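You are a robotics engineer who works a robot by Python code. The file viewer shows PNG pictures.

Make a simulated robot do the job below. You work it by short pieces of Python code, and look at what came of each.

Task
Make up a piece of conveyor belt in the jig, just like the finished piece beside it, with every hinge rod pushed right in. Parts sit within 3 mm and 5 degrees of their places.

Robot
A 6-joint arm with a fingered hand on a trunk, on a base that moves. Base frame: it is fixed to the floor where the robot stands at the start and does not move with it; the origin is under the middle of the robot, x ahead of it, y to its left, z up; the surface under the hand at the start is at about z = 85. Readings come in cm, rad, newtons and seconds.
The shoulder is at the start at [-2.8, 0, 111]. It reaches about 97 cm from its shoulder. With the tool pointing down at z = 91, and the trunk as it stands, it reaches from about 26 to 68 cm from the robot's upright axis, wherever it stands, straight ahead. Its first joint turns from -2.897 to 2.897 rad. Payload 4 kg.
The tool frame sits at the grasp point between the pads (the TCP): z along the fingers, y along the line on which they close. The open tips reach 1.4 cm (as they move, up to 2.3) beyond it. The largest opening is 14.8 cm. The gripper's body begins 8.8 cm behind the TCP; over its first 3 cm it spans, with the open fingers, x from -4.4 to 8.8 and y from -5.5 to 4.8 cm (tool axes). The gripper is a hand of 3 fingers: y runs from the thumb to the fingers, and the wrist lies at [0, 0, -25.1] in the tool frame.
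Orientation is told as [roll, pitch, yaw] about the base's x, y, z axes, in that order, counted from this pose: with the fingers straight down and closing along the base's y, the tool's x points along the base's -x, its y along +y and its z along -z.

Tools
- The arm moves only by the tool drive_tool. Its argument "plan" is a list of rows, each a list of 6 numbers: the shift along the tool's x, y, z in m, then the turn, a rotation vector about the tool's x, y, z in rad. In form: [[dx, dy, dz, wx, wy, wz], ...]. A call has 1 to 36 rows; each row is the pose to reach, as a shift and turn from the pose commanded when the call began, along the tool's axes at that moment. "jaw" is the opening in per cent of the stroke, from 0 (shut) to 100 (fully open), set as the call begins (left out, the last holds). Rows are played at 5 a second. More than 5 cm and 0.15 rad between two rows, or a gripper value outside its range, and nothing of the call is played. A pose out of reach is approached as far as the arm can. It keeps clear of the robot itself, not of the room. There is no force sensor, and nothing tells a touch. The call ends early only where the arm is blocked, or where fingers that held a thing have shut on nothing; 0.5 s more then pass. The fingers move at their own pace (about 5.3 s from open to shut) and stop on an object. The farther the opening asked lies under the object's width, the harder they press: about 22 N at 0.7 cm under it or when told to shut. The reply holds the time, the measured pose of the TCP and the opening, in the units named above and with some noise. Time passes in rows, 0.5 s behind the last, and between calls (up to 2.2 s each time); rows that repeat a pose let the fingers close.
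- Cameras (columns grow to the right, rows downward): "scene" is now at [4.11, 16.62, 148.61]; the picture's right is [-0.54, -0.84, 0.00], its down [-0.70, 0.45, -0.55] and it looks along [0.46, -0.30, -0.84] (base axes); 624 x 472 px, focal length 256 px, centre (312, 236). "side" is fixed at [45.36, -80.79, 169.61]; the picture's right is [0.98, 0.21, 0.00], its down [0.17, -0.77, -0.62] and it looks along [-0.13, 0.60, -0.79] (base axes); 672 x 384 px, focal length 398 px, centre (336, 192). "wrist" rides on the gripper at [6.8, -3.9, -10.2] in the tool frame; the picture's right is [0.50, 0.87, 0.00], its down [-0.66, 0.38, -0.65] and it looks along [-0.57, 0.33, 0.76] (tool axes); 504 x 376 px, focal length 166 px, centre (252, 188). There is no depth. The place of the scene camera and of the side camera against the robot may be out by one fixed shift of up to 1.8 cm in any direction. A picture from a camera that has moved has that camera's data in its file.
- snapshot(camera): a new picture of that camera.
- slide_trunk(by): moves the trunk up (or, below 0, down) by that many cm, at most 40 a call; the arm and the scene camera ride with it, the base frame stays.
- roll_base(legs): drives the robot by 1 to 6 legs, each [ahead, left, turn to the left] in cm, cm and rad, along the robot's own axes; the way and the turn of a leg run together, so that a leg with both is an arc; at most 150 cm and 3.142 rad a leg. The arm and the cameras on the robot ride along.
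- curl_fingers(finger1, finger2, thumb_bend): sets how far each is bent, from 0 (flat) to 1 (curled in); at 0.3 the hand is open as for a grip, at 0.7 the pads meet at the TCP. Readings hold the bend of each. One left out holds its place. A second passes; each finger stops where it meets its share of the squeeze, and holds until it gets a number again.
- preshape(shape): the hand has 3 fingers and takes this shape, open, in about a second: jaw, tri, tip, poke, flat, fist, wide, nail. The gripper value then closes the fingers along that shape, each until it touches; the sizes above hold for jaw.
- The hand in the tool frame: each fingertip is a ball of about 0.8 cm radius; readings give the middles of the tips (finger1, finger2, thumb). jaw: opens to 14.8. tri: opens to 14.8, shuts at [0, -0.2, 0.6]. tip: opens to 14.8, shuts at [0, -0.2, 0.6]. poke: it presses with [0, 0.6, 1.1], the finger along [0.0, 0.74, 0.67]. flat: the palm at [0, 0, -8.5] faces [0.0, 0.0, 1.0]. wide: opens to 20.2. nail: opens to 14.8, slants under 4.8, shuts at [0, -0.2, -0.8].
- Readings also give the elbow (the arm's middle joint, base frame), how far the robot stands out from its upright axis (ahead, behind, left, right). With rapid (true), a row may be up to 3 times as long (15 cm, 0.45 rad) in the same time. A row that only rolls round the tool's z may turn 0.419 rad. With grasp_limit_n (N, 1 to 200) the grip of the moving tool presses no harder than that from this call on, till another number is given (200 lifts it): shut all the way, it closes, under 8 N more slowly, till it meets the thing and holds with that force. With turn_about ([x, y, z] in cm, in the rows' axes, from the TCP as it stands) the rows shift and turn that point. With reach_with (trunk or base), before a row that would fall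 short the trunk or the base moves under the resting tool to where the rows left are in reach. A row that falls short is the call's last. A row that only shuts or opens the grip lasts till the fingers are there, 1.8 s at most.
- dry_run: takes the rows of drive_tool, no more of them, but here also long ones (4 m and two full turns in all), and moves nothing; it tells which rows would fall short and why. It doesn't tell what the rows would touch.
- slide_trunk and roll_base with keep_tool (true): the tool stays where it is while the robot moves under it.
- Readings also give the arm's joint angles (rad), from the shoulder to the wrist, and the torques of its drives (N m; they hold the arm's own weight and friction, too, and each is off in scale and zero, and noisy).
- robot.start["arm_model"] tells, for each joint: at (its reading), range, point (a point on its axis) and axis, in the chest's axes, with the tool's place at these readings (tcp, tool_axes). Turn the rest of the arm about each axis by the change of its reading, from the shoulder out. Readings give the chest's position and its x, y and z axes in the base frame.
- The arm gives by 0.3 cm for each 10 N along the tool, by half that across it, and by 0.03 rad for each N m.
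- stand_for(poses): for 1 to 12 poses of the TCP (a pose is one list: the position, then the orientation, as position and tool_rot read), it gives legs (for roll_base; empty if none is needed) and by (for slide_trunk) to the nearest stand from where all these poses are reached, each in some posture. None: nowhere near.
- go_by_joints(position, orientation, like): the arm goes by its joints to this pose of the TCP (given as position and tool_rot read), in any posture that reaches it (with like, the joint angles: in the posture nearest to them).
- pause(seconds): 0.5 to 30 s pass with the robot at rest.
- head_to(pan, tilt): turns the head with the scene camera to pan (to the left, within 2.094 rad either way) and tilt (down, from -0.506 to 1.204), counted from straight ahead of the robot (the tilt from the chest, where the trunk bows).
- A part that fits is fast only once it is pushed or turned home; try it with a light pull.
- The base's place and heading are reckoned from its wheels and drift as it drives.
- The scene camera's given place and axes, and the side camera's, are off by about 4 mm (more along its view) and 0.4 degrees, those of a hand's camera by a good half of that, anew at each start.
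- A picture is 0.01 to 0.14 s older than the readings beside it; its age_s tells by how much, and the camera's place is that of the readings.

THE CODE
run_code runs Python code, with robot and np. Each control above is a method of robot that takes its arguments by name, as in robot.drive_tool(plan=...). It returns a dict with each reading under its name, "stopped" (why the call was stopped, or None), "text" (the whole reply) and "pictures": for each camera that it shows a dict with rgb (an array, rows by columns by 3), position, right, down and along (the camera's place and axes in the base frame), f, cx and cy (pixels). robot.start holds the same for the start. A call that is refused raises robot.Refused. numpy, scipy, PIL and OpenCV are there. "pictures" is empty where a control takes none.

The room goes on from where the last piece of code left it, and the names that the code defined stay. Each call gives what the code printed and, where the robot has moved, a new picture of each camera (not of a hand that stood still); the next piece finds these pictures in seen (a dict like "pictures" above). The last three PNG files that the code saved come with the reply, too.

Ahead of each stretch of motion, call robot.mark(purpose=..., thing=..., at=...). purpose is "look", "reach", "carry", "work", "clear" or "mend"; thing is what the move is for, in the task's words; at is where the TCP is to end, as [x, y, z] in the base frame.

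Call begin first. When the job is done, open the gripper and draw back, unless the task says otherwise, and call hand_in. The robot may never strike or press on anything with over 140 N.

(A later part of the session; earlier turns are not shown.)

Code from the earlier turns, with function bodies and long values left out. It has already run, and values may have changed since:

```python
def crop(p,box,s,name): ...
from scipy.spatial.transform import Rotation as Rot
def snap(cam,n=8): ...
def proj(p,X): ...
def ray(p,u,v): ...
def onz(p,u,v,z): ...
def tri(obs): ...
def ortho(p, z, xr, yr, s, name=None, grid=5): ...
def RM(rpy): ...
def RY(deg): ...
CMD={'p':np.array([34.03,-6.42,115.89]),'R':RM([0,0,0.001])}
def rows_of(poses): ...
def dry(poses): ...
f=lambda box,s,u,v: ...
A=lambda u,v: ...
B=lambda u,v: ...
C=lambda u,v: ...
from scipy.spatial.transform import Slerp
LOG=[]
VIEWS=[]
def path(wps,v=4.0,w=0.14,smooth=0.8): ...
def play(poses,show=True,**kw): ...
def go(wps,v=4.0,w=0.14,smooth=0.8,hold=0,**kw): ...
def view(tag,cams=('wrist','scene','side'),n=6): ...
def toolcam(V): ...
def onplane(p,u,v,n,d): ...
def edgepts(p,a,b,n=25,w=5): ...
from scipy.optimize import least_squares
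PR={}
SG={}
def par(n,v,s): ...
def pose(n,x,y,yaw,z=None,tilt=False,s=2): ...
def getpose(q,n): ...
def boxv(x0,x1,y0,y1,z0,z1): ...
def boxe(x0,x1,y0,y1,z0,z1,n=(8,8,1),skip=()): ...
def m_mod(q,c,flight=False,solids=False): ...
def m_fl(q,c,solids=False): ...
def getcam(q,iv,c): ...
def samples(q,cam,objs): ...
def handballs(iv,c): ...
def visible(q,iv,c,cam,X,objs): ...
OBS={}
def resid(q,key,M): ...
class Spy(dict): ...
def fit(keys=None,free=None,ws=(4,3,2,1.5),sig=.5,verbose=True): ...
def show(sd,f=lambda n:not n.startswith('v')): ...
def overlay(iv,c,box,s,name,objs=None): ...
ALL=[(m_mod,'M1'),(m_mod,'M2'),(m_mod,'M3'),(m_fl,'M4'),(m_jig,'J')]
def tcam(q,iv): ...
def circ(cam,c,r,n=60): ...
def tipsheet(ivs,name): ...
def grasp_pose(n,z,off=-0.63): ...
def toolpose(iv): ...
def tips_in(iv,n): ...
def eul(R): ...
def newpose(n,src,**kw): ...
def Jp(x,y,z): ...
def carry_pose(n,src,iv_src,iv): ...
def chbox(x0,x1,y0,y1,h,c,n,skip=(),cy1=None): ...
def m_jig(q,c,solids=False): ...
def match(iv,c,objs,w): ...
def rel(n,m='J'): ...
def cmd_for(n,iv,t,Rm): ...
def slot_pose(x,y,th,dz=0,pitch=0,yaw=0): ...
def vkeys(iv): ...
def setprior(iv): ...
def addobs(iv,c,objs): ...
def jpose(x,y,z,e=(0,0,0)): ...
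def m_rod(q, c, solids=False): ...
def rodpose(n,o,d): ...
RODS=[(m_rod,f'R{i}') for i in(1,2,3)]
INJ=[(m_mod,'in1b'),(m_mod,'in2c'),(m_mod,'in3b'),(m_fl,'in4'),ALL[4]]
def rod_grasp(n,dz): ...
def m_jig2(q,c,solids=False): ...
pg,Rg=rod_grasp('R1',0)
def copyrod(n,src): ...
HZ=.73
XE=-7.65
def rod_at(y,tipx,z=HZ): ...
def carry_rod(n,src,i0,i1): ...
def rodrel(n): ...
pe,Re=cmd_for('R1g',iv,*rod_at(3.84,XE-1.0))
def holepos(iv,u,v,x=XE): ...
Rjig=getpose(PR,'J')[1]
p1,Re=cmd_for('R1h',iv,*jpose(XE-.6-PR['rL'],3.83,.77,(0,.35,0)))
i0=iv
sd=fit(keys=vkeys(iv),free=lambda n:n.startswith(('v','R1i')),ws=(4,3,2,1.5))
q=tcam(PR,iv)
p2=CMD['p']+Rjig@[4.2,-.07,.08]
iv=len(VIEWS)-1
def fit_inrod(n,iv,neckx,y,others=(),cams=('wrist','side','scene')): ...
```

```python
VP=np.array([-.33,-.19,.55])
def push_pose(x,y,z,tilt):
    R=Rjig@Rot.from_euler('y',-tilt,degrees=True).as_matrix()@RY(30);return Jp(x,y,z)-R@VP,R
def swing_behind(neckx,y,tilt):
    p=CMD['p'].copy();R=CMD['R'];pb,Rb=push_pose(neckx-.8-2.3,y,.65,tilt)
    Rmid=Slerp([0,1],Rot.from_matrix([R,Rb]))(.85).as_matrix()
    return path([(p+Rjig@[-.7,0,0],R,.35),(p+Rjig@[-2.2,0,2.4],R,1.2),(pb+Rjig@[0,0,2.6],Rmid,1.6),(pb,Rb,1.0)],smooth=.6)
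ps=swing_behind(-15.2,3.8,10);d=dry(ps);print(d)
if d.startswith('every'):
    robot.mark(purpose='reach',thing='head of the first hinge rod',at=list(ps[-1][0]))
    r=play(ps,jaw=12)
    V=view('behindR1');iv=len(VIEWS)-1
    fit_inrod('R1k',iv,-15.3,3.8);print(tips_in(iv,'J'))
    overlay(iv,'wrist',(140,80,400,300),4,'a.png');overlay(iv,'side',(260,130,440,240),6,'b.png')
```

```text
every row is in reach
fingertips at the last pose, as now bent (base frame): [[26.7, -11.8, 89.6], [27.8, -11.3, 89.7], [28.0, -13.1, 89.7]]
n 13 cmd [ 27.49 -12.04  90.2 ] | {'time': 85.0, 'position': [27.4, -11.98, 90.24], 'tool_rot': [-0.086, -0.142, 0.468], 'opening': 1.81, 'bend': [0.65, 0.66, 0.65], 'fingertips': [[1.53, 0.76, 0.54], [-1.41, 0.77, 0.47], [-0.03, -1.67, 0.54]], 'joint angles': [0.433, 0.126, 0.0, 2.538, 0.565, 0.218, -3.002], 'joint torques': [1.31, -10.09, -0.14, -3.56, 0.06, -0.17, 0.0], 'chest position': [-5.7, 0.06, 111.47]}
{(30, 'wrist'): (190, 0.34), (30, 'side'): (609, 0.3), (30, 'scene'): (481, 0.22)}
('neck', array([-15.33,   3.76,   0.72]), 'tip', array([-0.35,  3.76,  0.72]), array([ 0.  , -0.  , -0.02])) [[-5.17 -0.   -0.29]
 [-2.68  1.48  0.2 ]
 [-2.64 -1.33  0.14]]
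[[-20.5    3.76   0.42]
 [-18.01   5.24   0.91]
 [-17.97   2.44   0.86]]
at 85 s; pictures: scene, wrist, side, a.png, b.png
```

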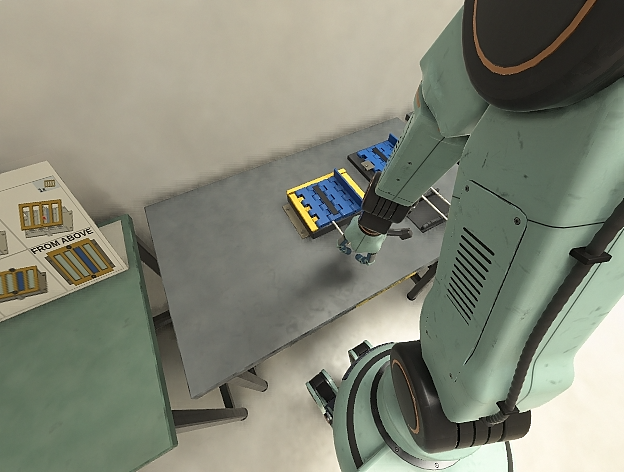

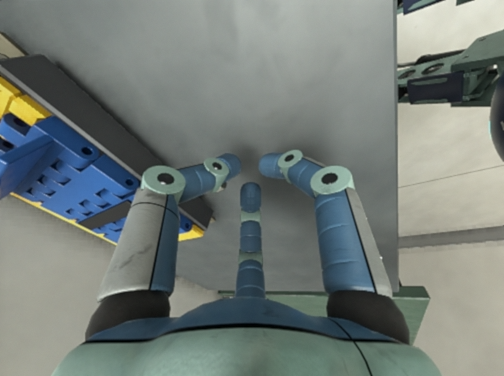

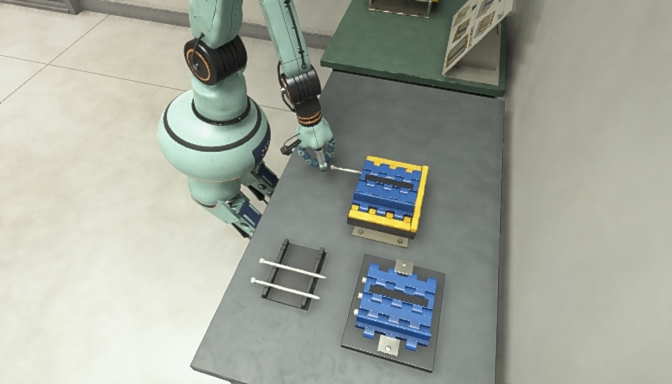

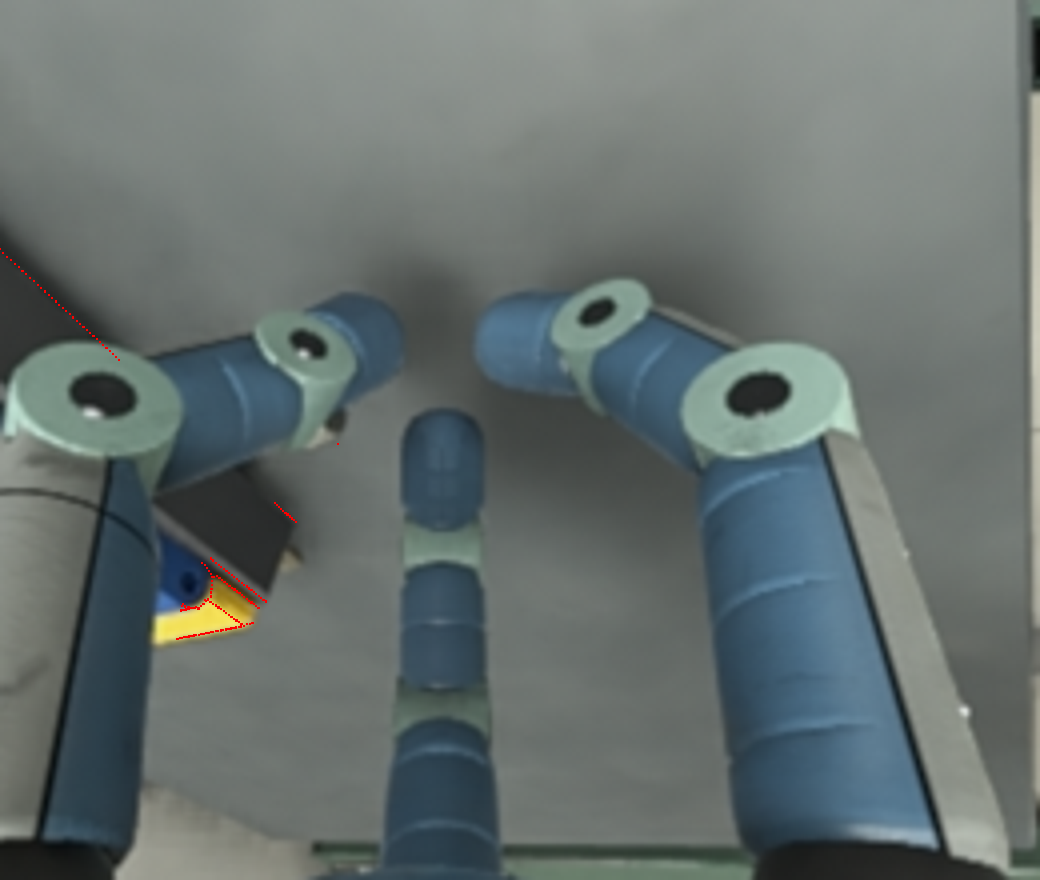

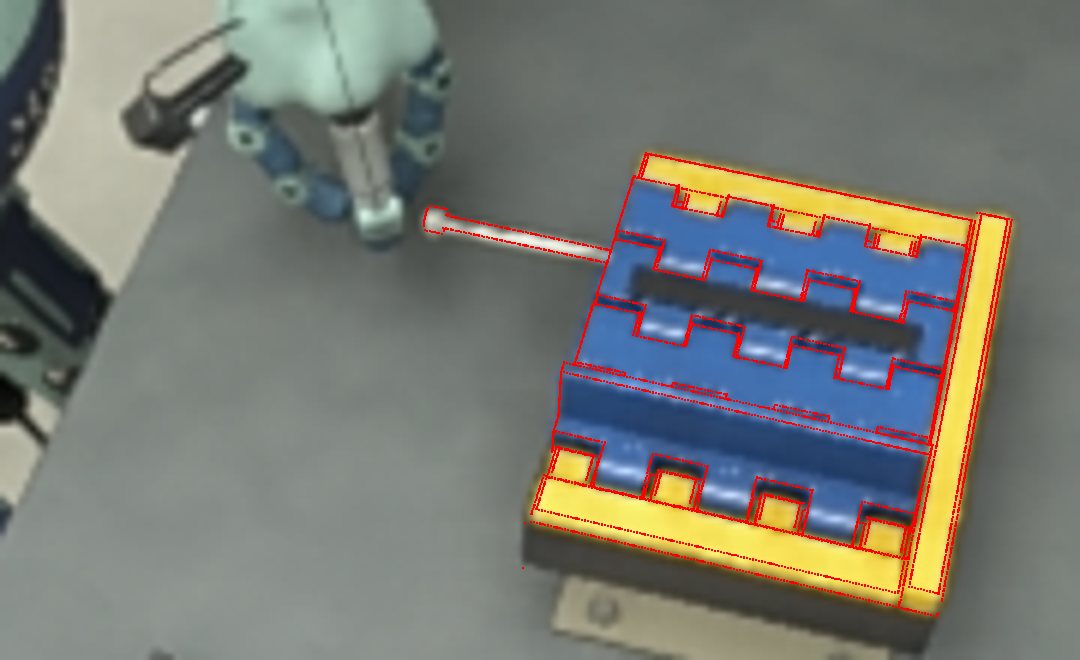

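```python
pa=push_pose(-17.2,3.78,.62,10);pb=push_pose(-9.7,3.8,.65,10)
robot.mark(purpose='work',thing='first hinge rod',at=list(pb[0]))
r=go([(*pa,.35),(*pb,.6)],smooth=.6,jaw=0,grasp_limit_n=200)
V=view('pushR1a');iv=len(VIEWS)-1
fit_inrod('R1l',iv,-8.2,3.8);print(tips_in(iv,'J'))
overlay(iv,'wrist',(60,80,340,300),4,'a.png');crop(V['side'],(310,120,440,240),8,'b.png');crop(V['scene'],(280,170,390,270),8,'c.png')
```

```text
n 18 cmd [ 36.07 -12.57  90.2 ] | {'time': 89.5, 'position': [36.07, -12.53, 90.18], 'tool_rot': [-0.088, -0.151, 0.467], 'opening': 0.01, 'bend': [0.71, 0.71, 0.7], 'fingertips': [[0.49, 0.4, 0.61], [-0.5, 0.44, 0.6], [0.09, -0.53, 0.6]], 'joint angles': [0.349, 0.255, 0.0, 2.29, 0.323, 0.307, -2.672], 'joint torques': [1.23, -12.71, -0.23, -4.56, 0.16, -0.12, -0.03], 'chest position': [-5.7, 0.06, 111.47]}
{(31, 'wrist'): (231, 0.31), (31, 'side'): (573, 0.3), (31, 'scene'): (256, 0.2)}
('neck', array([-7.91,  3.82,  0.73]), 'tip', array([7.06, 3.82, 0.73]), array([ 0., -0.,  0.])) [[-2.83  0.16 -0.31]
 [-2.01  0.69 -0.16]
 [-2.04 -0.45 -0.16]]
[[-10.75   3.98   0.42]
 [ -9.92   4.51   0.57]
 [ -9.95   3.37   0.57]]
at 90 s; pictures: scene, wrist, side, a.png, b.png, c.png
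```

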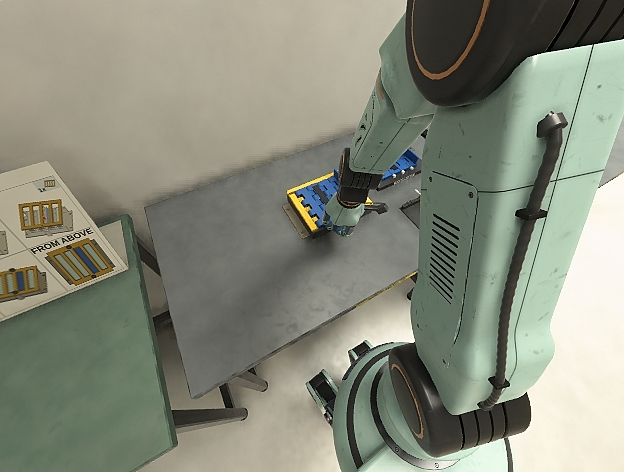

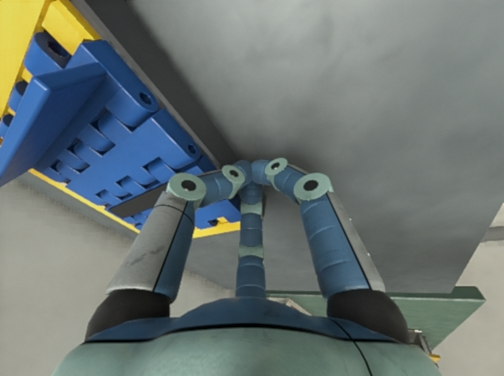

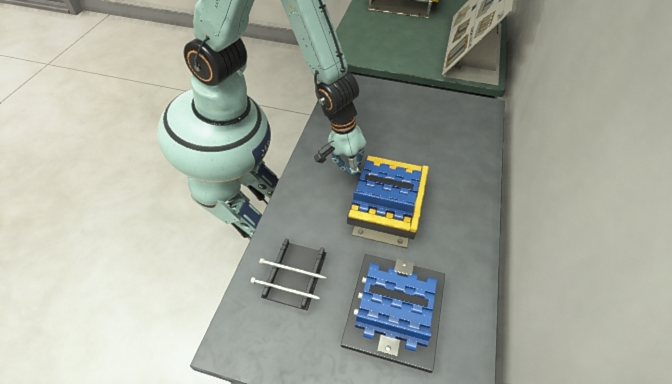

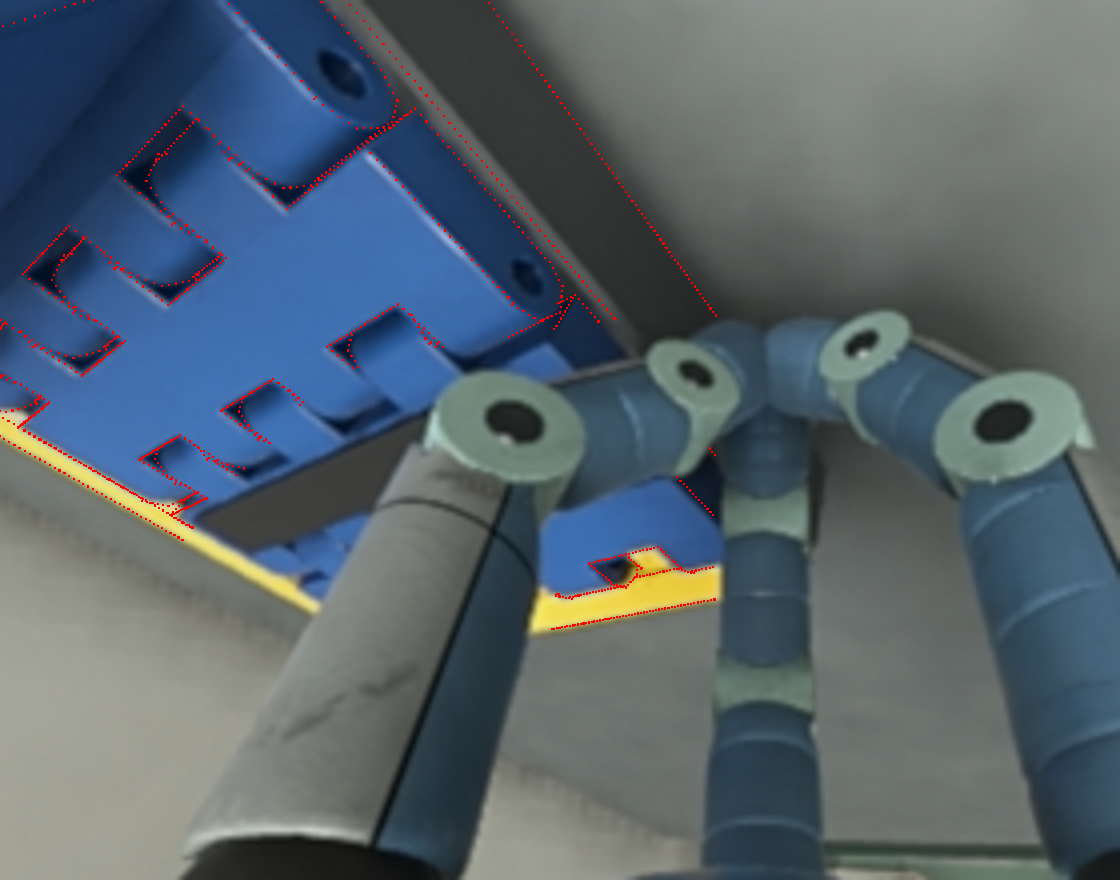

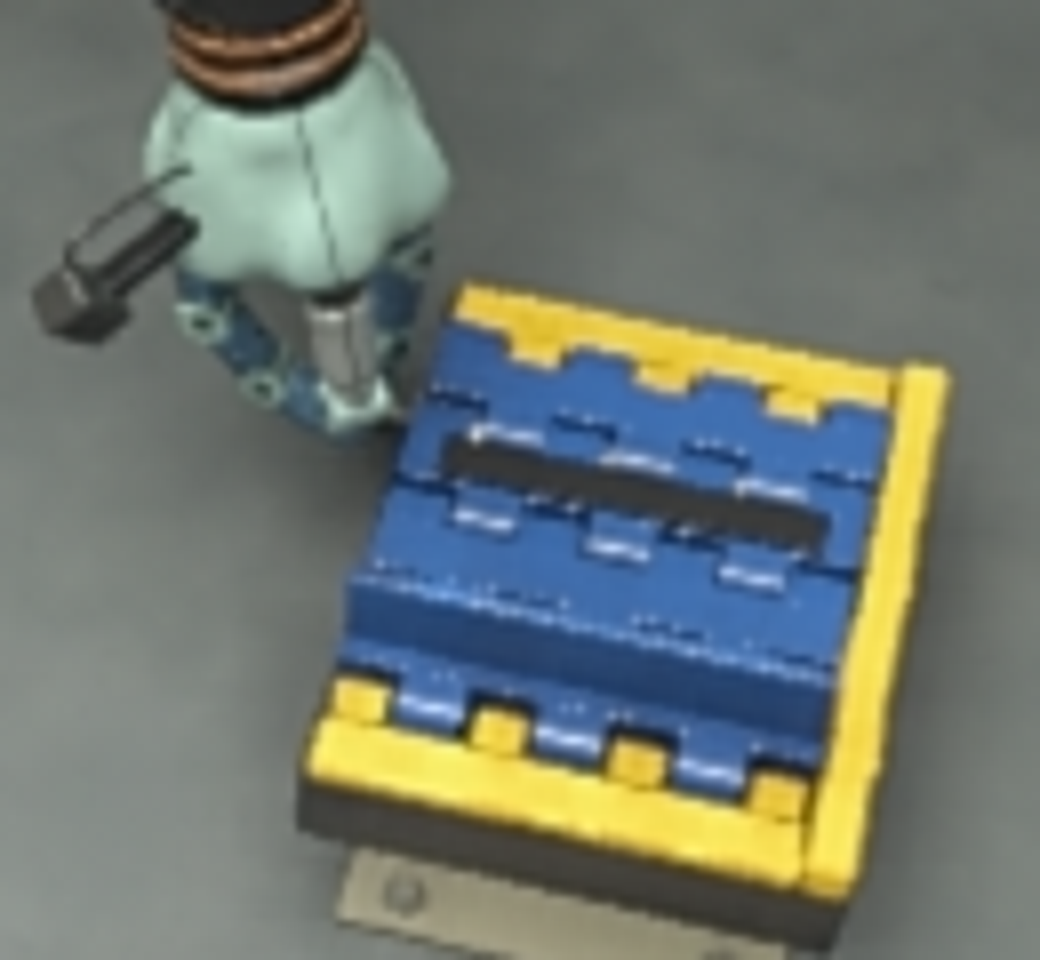

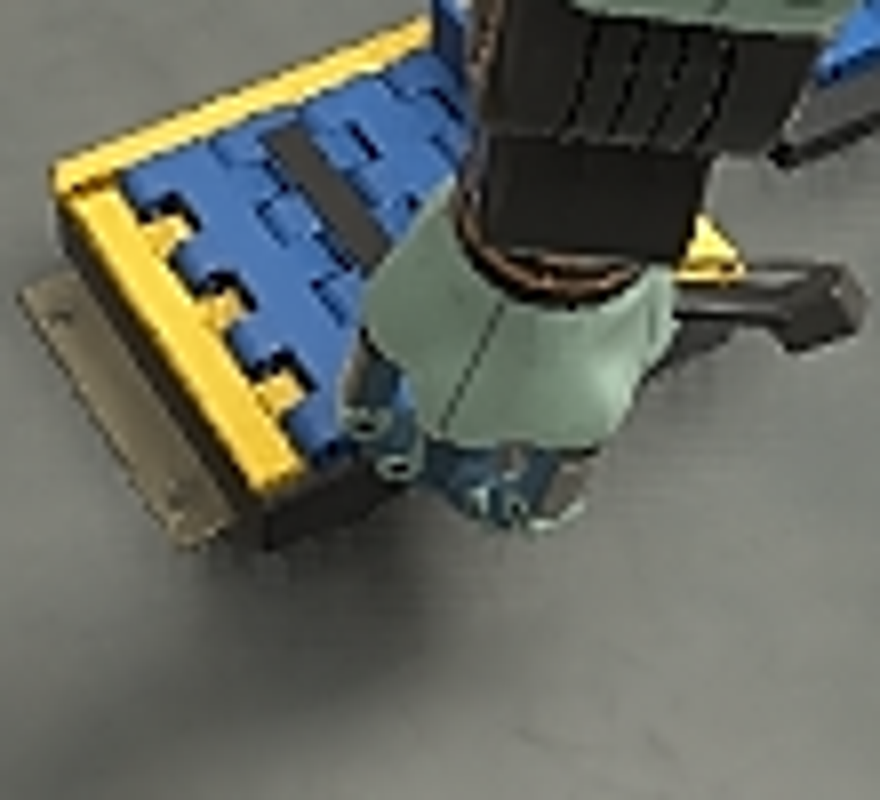

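```python
AM=robot.start['arm_model']
def fk(qs,r=None):
    r=r or LOG[-1];C=np.array(r['chest axes']).T;c=np.array(r['chest position'])
    R=np.eye(3);t=np.zeros(3);ax=[];pt=[]
    for i in range(7):
        a=np.array(AM['axis'][i]);p=np.array(AM['point'][i]);ax.append(C@R@a);pt.append(c+C@(R@p+t))
        Ri=Rot.from_rotvec(a*(qs[i]-AM['at'][i])).as_matrix();t=t+R@(p-Ri@p);R=R@Ri
    return c+C@(R@AM['tcp']+t),C@R@np.array(AM['tool_axes']).T,np.array(ax),np.array(pt)
def force(r,r0):
    p,R,ax,pt=fk(r['joint angles']);J=np.cross(ax,(p-pt)/100);W=1/np.array([.35,.6,9,.4,.1,.1,.1])
    return np.linalg.lstsq(J*W[:,None],(np.array(r['joint torques'])-r0['joint torques'])*W,rcond=None)[0].round(1)
def ik(p,R,q0):
    def f(x):
        a,b_,_,_=fk(x);return np.r_[a-p,20*Rot.from_matrix(b_@R.T).as_rotvec(),x[2]]
    return least_squares(f,q0).x
rfree=LOG[-1];print(fk(rfree['joint angles'])[0])
pb=push_pose(-8.55,3.72,.68,10)
robot.mark(purpose='work',thing='first hinge rod',at=list(pb[0]))
r=go([(*pb,.3)],smooth=.4);print(force(r,rfree))
V=view('pushR1b');iv=len(VIEWS)-1
addobs(iv,'wrist',INJ);fit(keys=vkeys(iv),free=lambda m:m.startswith('v'),ws=(3,2,1.5));print(tips_in(iv,'J'))
overlay(iv,'wrist',(60,80,340,300),4,'a.png');crop(V['side'],(310,120,440,240),6,'b.png')
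```

```text
[ 36.044728   -12.44708878  90.18977662]
n 6 cmd [ 37.22 -12.72  90.23] | {'time': 91.2, 'position': [36.86, -12.44, 90.24], 'tool_rot': [-0.087, -0.148, 0.467], 'opening': 0.01, 'bend': [0.7, 0.7, 0.7], 'fingertips': [[0.63, 0.48, 0.55], [-0.58, 0.53, 0.6], [-0.01, -0.38, 0.51]], 'joint angles': [0.344, 0.271, 0.0, 2.257, 0.302, 0.325, -2.646], 'joint torques': [-0.2, -13.76, -0.06, -7.54, 0.28, -1.05, 0.02], 'chest position': [-5.83, 0.08, 111.42]}
[5.3 1.  0.5]
{(32, 'wrist'): (241, 0.32)}
[[-9.99  3.93  0.44]
 [-8.97  4.57  0.57]
 [-9.03  3.5   0.65]]
at 91 s; pictures: scene, wrist, side, a.png, b.png
```

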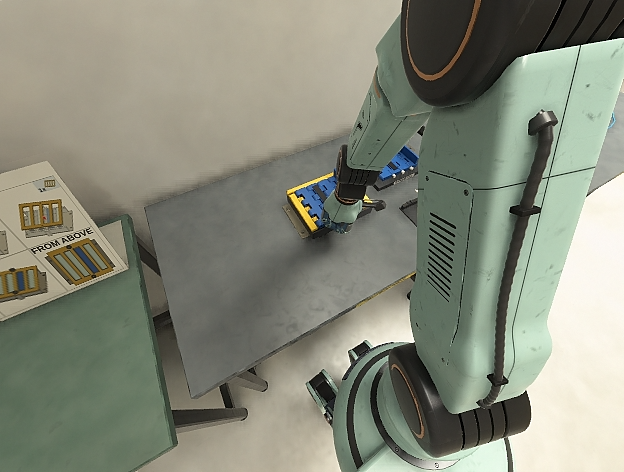

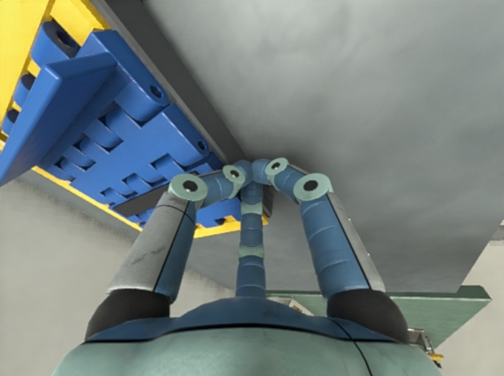

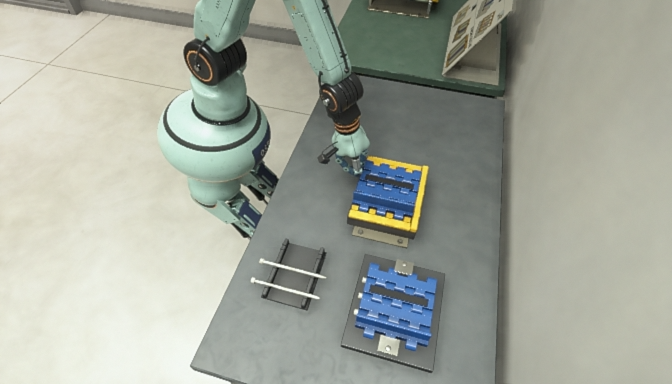

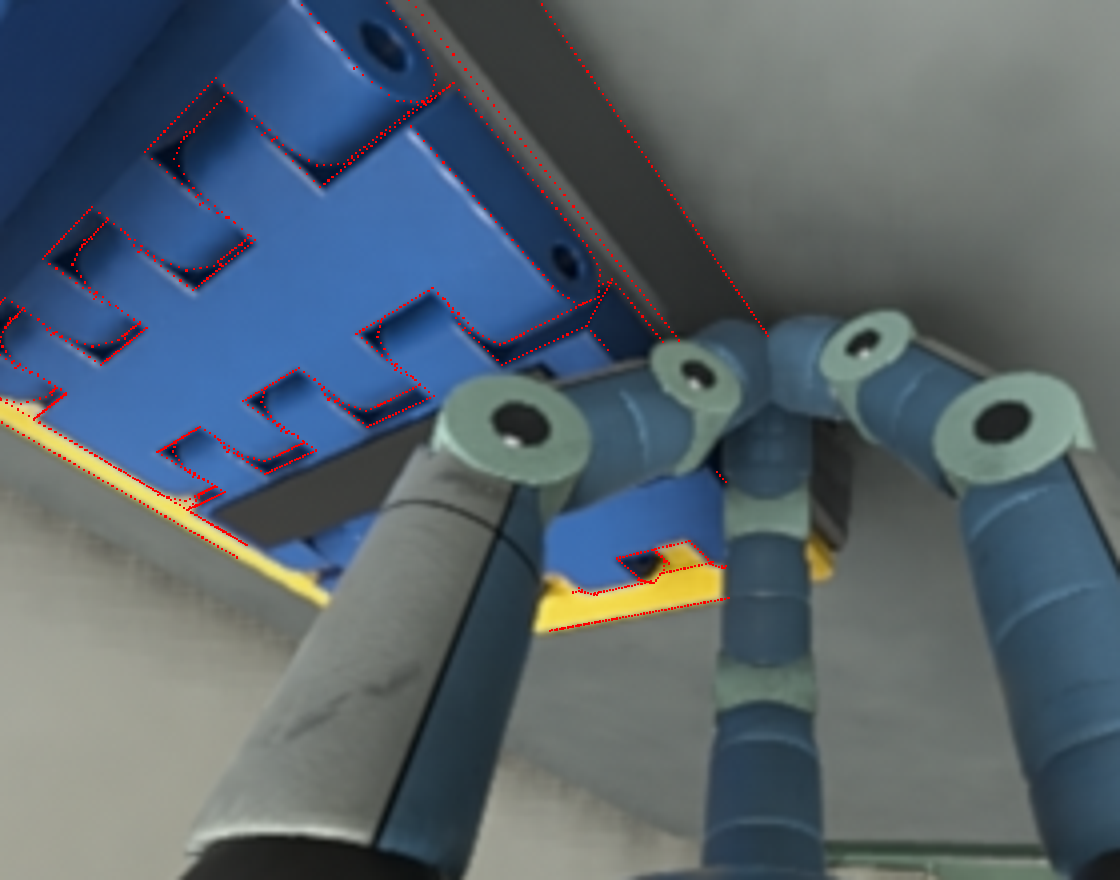

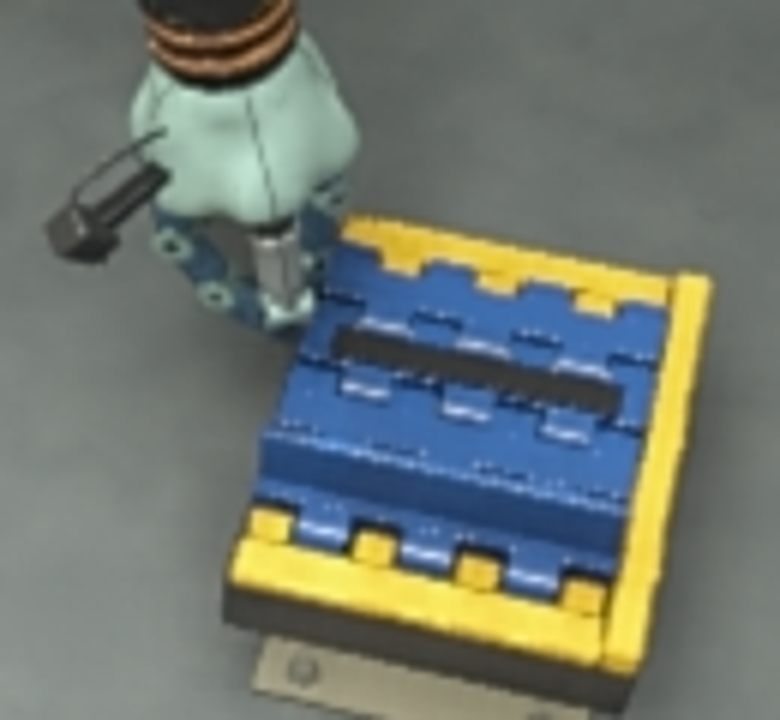

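```python
pb=push_pose(-7.75,3.55,.68,10)
robot.mark(purpose='work',thing='first hinge rod',at=list(pb[0]))
r=go([(*pb,.3)],smooth=.4);print(force(r,rfree),r['robot x, y, heading'])
V=view('pushR1c');iv=len(VIEWS)-1
def loosen(iv,s=.2):
    for k in 'xyz':SG[f'v{iv}wrist_t'+k]=s;SG[f'v{iv}wrist_r'+k]=.004
addobs(iv,'wrist',INJ)
for i in(iv-2,iv-1,iv):
    loosen(i);fit(keys=[(i,'wrist')],free=lambda m:m.startswith('v'),ws=(4,3,2,1.5));print(tips_in(i,'J'))
overlay(iv,'wrist',(60,80,340,300),4,'a.png');crop(V['side'],(310,120,440,240),6,'b.png')
```

```text
n 4 cmd [ 38.   -12.93  90.23] | {'time': 92.1, 'position': [36.97, -12.83, 90.28], 'tool_rot': [-0.079, -0.143, 0.463], 'opening': 0.01, 'bend': [0.7, 0.7, 0.7], 'fingertips': [[0.49, 0.5, 0.6], [-0.45, 0.54, 0.65], [0.03, -0.27, 0.48]], 'joint angles': [0.344, 0.279, 0.0, 2.241, 0.29, 0.34, -2.634], 'joint torques': [-1.61, -17.67, -0.17, -15.97, 0.97, -4.33, -0.06], 'chest position': [-5.95, -0.08, 111.49]}
[20.4  0.   2.7] [-0.03, 0.02, -0.001]
{(31, 'wrist'): (230, 0.29)}
[[-10.74   3.96   0.39]
 [ -9.92   4.49   0.54]
 [ -9.94   3.36   0.54]]
{(32, 'wrist'): (280, 0.28)}
[[-10.02   3.86   0.45]
 [ -9.     4.51   0.57]
 [ -9.05   3.44   0.66]]
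{(33, 'wrist'): (262, 0.32)}
[[-9.8   3.85  0.42]
 [-9.01  4.35  0.5 ]
 [-9.05  3.41  0.67]]
at 92 s; pictures: scene, wrist, side, a.png, b.png
```

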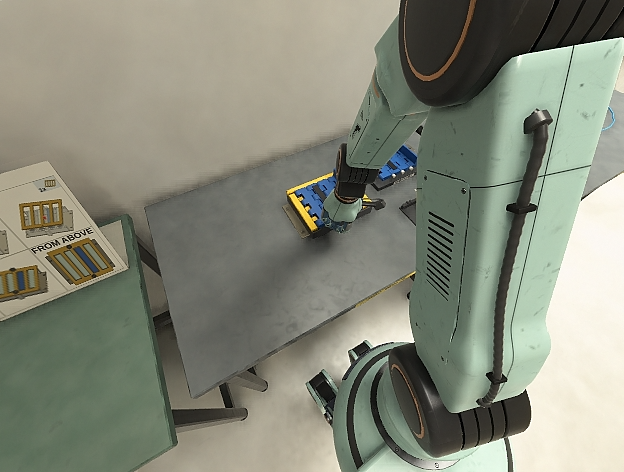

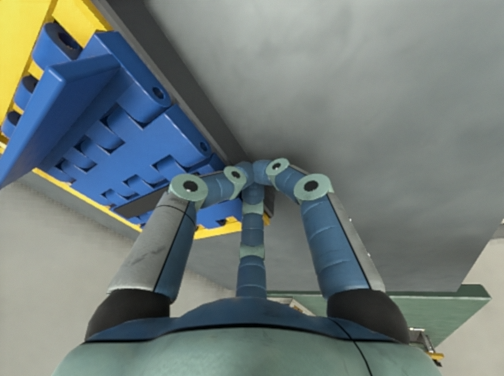

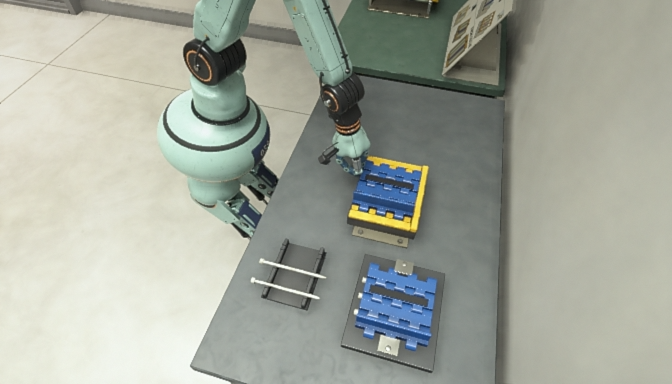

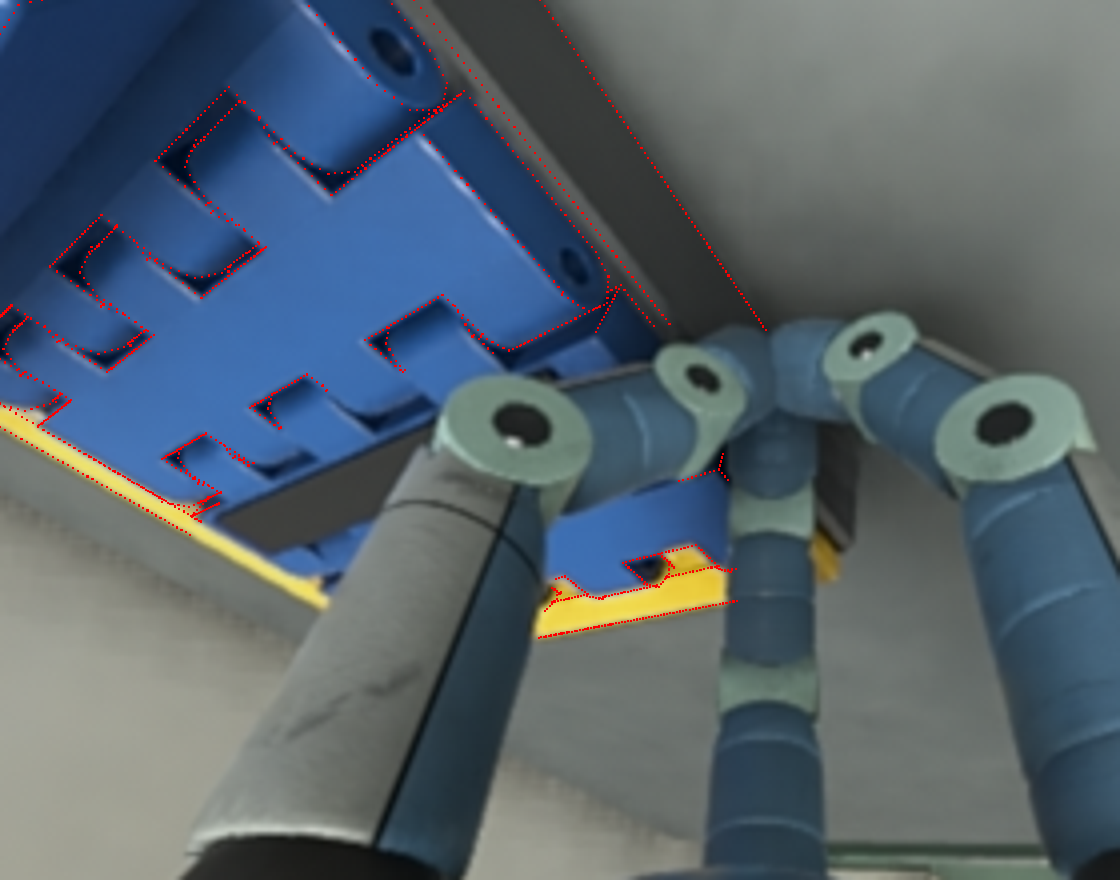

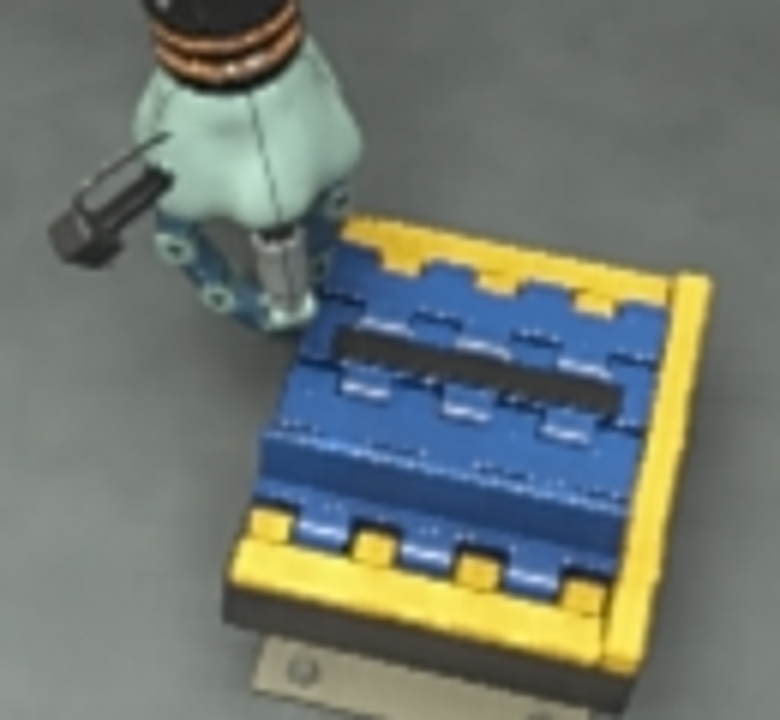

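```python
GX=5.6
def leave_to_rod(n):
    p=CMD['p'].copy();R=CMD['R'];pg,Rg=rod_grasp(n,2.3)
    return path([(p+Rjig@[-2.8,0,0],R,1.2),(p+Rjig@[-5.5,-1,3],R,2),(pg+[.5,2.5,3],Rg),(pg+[0,0,1.2],Rg,2),(pg,Rg,1.2)],v=3,smooth=.7)
robot.mark(purpose='reach',thing='second hinge rod',at=list(rod_grasp('R2',0)[0]))
ps=leave_to_rod('R2');r=play(ps,jaw=0,grasp_limit_n=10)
V=view('nearR2');iv=len(VIEWS)-1
t,R=jpose(-7.6,3.8,HZ);rodpose('R1f',t,R[:,0]);SG['R1f_p']=SG['R1f_a']=.05;SG['R1f_z']=.03
for a,b_ in[('in1d','in1b'),('in2d','in2c'),('in3d','in3b'),('in4d','in4')]:newpose(a,b_)
INJ=[(m_mod,'in1d'),(m_mod,'in2d'),(m_mod,'in3d'),(m_fl,'in4d'),ALL[4],(m_rod,'R1f')]
addobs(iv,'wrist',RODS[1:]+INJ);addobs(iv,'side',INJ+RODS[1:]);addobs(iv,'scene',INJ)
sd=fit(keys=vkeys(iv),free=lambda m:m.startswith(('v','R1f','in')),ws=(3,2,1.5));print(rodrel('R1f'),tips_in(iv,'R2'))
for f_,n in INJ[:4]:print(rel(n))
overlay(iv,'wrist',(80,0,400,330),3,'a.png');crop(V['side'],(335,145,455,375),6,'b.png');crop(V['scene'],(280,125,440,250),7,'c.png')
```

```text
n 19 cmd [ 26.53 -42.51  90.62] | {'time': 96.3, 'position': [26.42, -42.62, 90.6], 'tool_rot': [0.0, -0.001, -0.061], 'opening': 0.01, 'bend': [0.7, 0.7, 0.7], 'fingertips': [[0.73, 0.49, 0.65], [-0.62, 0.53, 0.7], [-0.02, -0.51, 0.61]], 'joint angles': [0.984, 0.562, 0.0, 1.759, 0.18, 0.749, -2.621], 'joint torques': [2.39, -17.31, -0.09, -5.75, 0.01, -0.02, 0.07], 'chest position': [-5.83, -0.04, 111.51]}
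{(34, 'wrist'): (138, 0.2), (34, 'side'): (695, 0.26), (34, 'scene'): (586, 0.21)}
('neck', array([-7.53,  3.74,  0.73]), 'tip', array([7.45, 3.74, 0.73]), array([ 0., -0.,  0.])) [[ 4.78  0.88  2.18]
 [ 6.13  0.92  2.13]
 [ 5.53 -0.12  2.22]]
(array([0.054, 5.783, 0.   ]), array([ 0.  ,  0.  , -0.16]))
(array([0.07 , 1.991, 0.   ]), array([ 0.  ,  0.  , -1.69]))
(array([-0.046, -1.778,  0.   ]), array([ 0.  ,  0.  , -0.67]))
(array([-0.039, -5.817,  0.   ]), array([ 0.  ,  0.  , -0.46]))
at 96 s; pictures: scene, wrist, side, a.png, b.png, c.png
```

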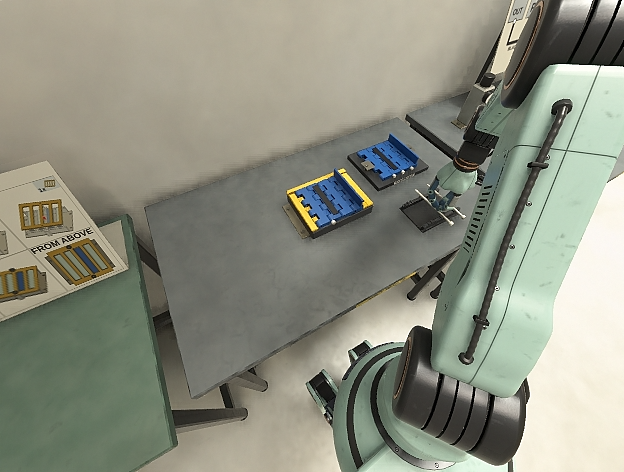

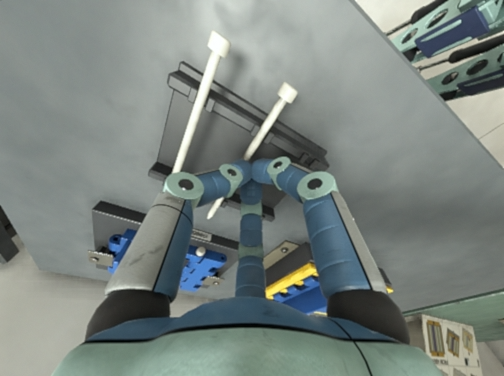

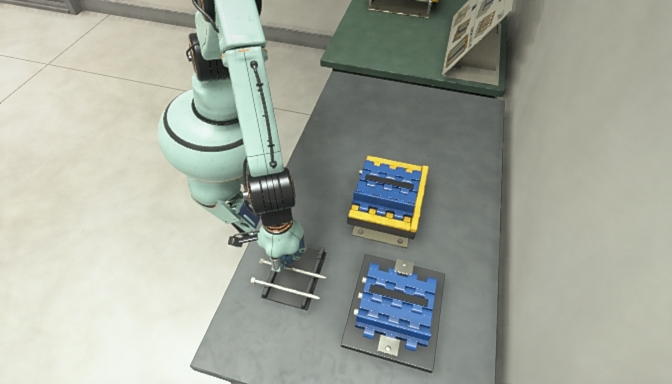

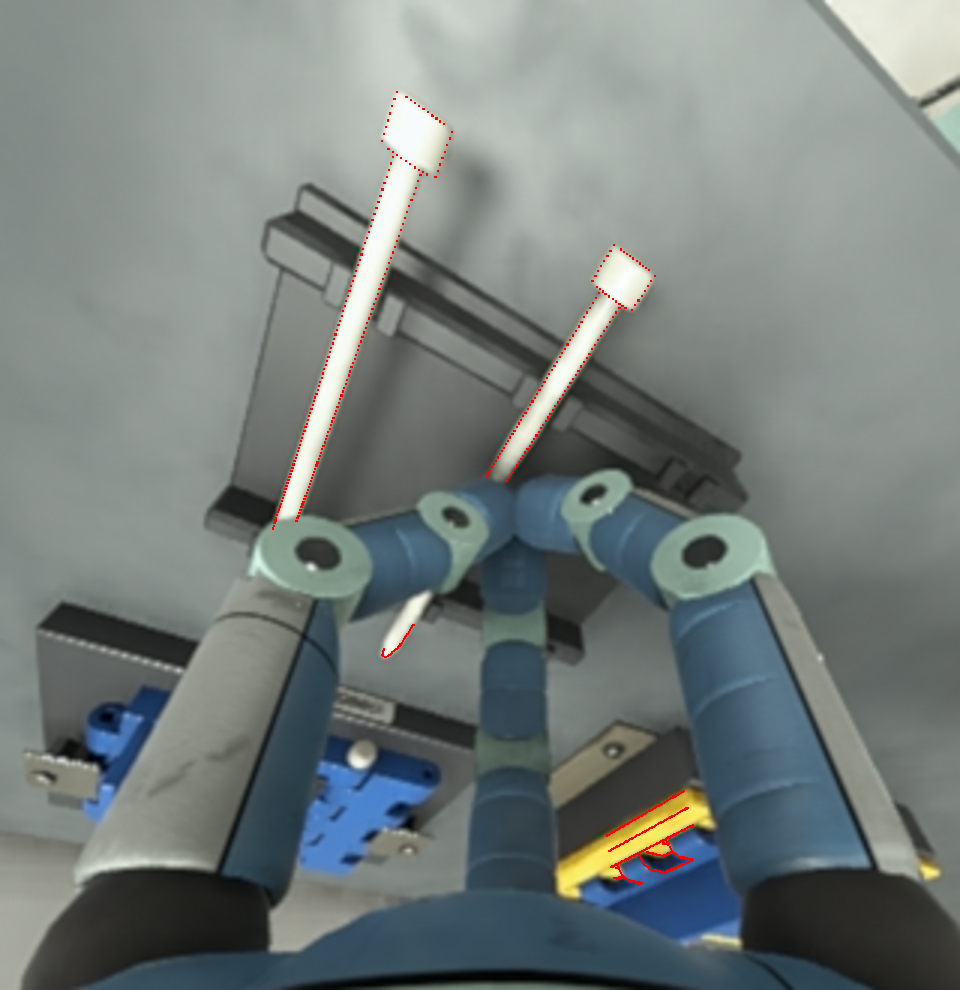

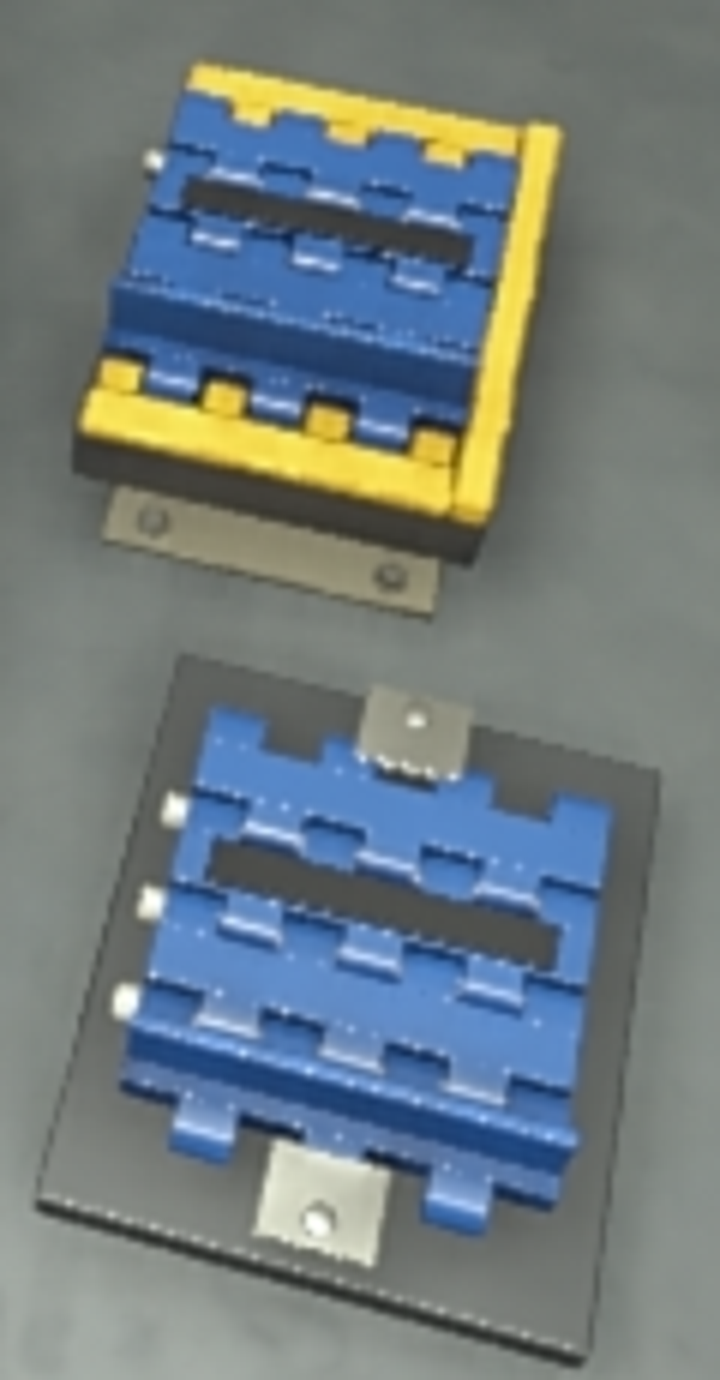

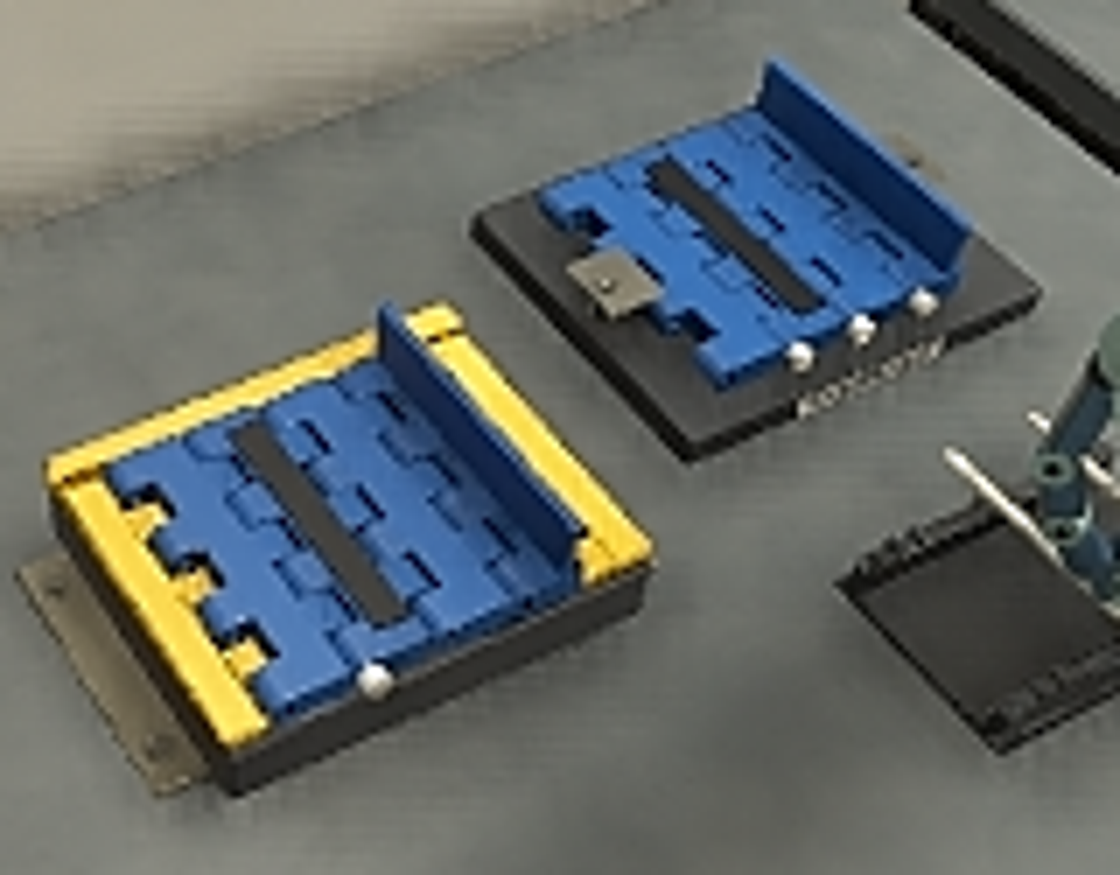

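```python
def reset_in():
    for a,b_ in[('in1d','in1b'),('in2d','in2c'),('in3d','in3b'),('in4d','in4')]:
        newpose(a,b_,s=.1);SG[a+'_a']=.3
reset_in()
def pick_rod(n,rest):
    global V,iv
    pg,Rg=rod_grasp(n,0);pg[2]=88.40;pg[1]+=.05
    robot.mark(purpose='reach',thing=NAME,at=list(pg))
    go([(pg+[0,0,1.5],Rg,.3),(pg,Rg,.7)],smooth=.5,jaw=12)
    r=play([(pg,Rg)]*2,jaw=0,grasp_limit_n=10)
    V=view('grip'+n);iv=len(VIEWS)-1
    copyrod(n+'g',n);SG[n+'g_z']=.05;SG[n+'g_p']=.3
    addobs(iv,'wrist',[(m_rod,n+'g')]+rest+INJ);addobs(iv,'side',[(m_rod,n+'g')]+rest)
    sd=fit(keys=vkeys(iv),free=lambda m:m.startswith(('v',n+'g')),ws=(4,3,2,1.5));show(sd);print(tips_in(iv,n+'g'))
    overlay(iv,'wrist',(80,0,340,260),3,'a.png');return r
def bring_rod(n,y):
    global V,iv
    pg=CMD['p'].copy();Rg=CMD['R'];pe,Re=cmd_for(n+'g',iv,*rod_at(y,XE-1.0,.8))
    robot.mark(purpose='carry',thing=NAME,at=list(pe))
    go([(pg+[0,0,2.6],Rg,.9),(pg+[-.4,4,4],Rg,2.5),(pe+[-1,-2,1.5],Re),(pe,Re,1.2)],v=3)
    V=view('front'+n);i0=iv;iv=len(VIEWS)-1
    carry_rod(n+'h',n+'g',i0,iv);print('by kinematics',rodrel(n+'h'))
    for c in('wrist','side','scene'):addobs(iv,c,[(m_rod,n+'h')]+INJ)
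    loosen(iv,.1)
    sd=fit(keys=vkeys(iv),free=lambda m:m.startswith(('v',n+'h')),ws=(5,4,3,2,1.5));print(rodrel(n+'h'),tips_in(iv,n+'h'))
    overlay(iv,'wrist',(140,80,340,300),5,'b.png');overlay(iv,'side',(260,130,440,240),6,'c.png')
NAME='second hinge rod'
r=pick_rod('R2',RODS[2:])
if .4<r['opening']<.9:bring_rod('R2',-.03)
```

```text
n 7 cmd [ 26.53 -42.46  88.4 ] | {'time': 98.4, 'position': [26.34, -42.3, 88.54], 'tool_rot': [0.002, 0.001, -0.061], 'opening': 1.76, 'bend': [0.67, 0.65, 0.65], 'fingertips': [[1.32, 0.79, 0.54], [-1.56, 0.85, 0.64], [0.01, -1.64, 0.64]], 'joint angles': [0.979, 0.599, 0.0, 1.768, 0.187, 0.705, -2.627], 'joint torques': [3.3, -16.29, -0.17, -5.42, -0.26, -0.03, 0.02], 'chest position': [-5.82, -0.02, 111.51]}
n 2 cmd [ 26.53 -42.46  88.4 ] | {'time': 100.0, 'position': [26.32, -42.39, 88.39], 'tool_rot': [0.0, -0.001, -0.061], 'opening': 0.62, 'bend': [0.71, 0.71, 0.67], 'fingertips': [[0.61, 0.41, 0.57], [-0.63, 0.42, 0.49], [0.05, -1.24, 0.42]], 'joint angles': [0.979, 0.599, 0.0, 1.77, 0.188, 0.7, -2.628], 'joint torques': [2.78, -18.11, -0.28, -5.87, 0.04, 0.06, 0.01], 'chest position': [-5.82, -0.05, 111.51]}
{(35, 'wrist'): (120, 0.22), (35, 'side'): (130, 0.1)}
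R2g_x=20.970(0.019), R2g_y=-42.518(0.019), R2g_a=-3.310(0.106), R2g_z=87.833(0.042), R2g_p=0.150(0.182)
[[ 4.82  0.85  0.02]
 [ 6.06  0.86  0.11]
 [ 5.37 -0.8   0.17]]
n 17 cmd [ 27.96 -15.53  90.45] | {'time': 103.7, 'position': [27.89, -15.31, 90.5], 'tool_rot': [0.0, 0.001, -0.061], 'opening': 0.61, 'bend': [0.71, 0.71, 0.67], 'fingertips': [[0.61, 0.41, 0.57], [-0.63, 0.42, 0.49], [0.05, -1.24, 0.42]], 'joint angles': [0.478, 0.208, 0.0, 2.356, 0.152, 0.452, -2.121], 'joint torques': [1.77, -11.47, -0.27, -4.64, 0.1, 0.06, -0.03], 'chest position': [-5.82, -0.05, 111.51]}
by kinematics ('neck', array([-23.5 ,   0.06,   0.83]), 'tip', array([-8.53,  0.12,  0.76]), array([0.  , 0.26, 0.26]))
{(36, 'wrist'): (223, 0.32), (36, 'side'): (633, 0.3), (36, 'scene'): (500, 0.22)}
('neck', array([-23.61,  -0.1 ,   1.02]), 'tip', array([-8.63, -0.01,  0.84]), array([0.  , 0.71, 0.36])) [[ 4.84  0.91 -0.12]
 [ 6.07  0.91 -0.02]
 [ 5.38 -0.75  0.04]]
at 104 s; pictures: scene, wrist, side, a.png, b.png, c.png
```

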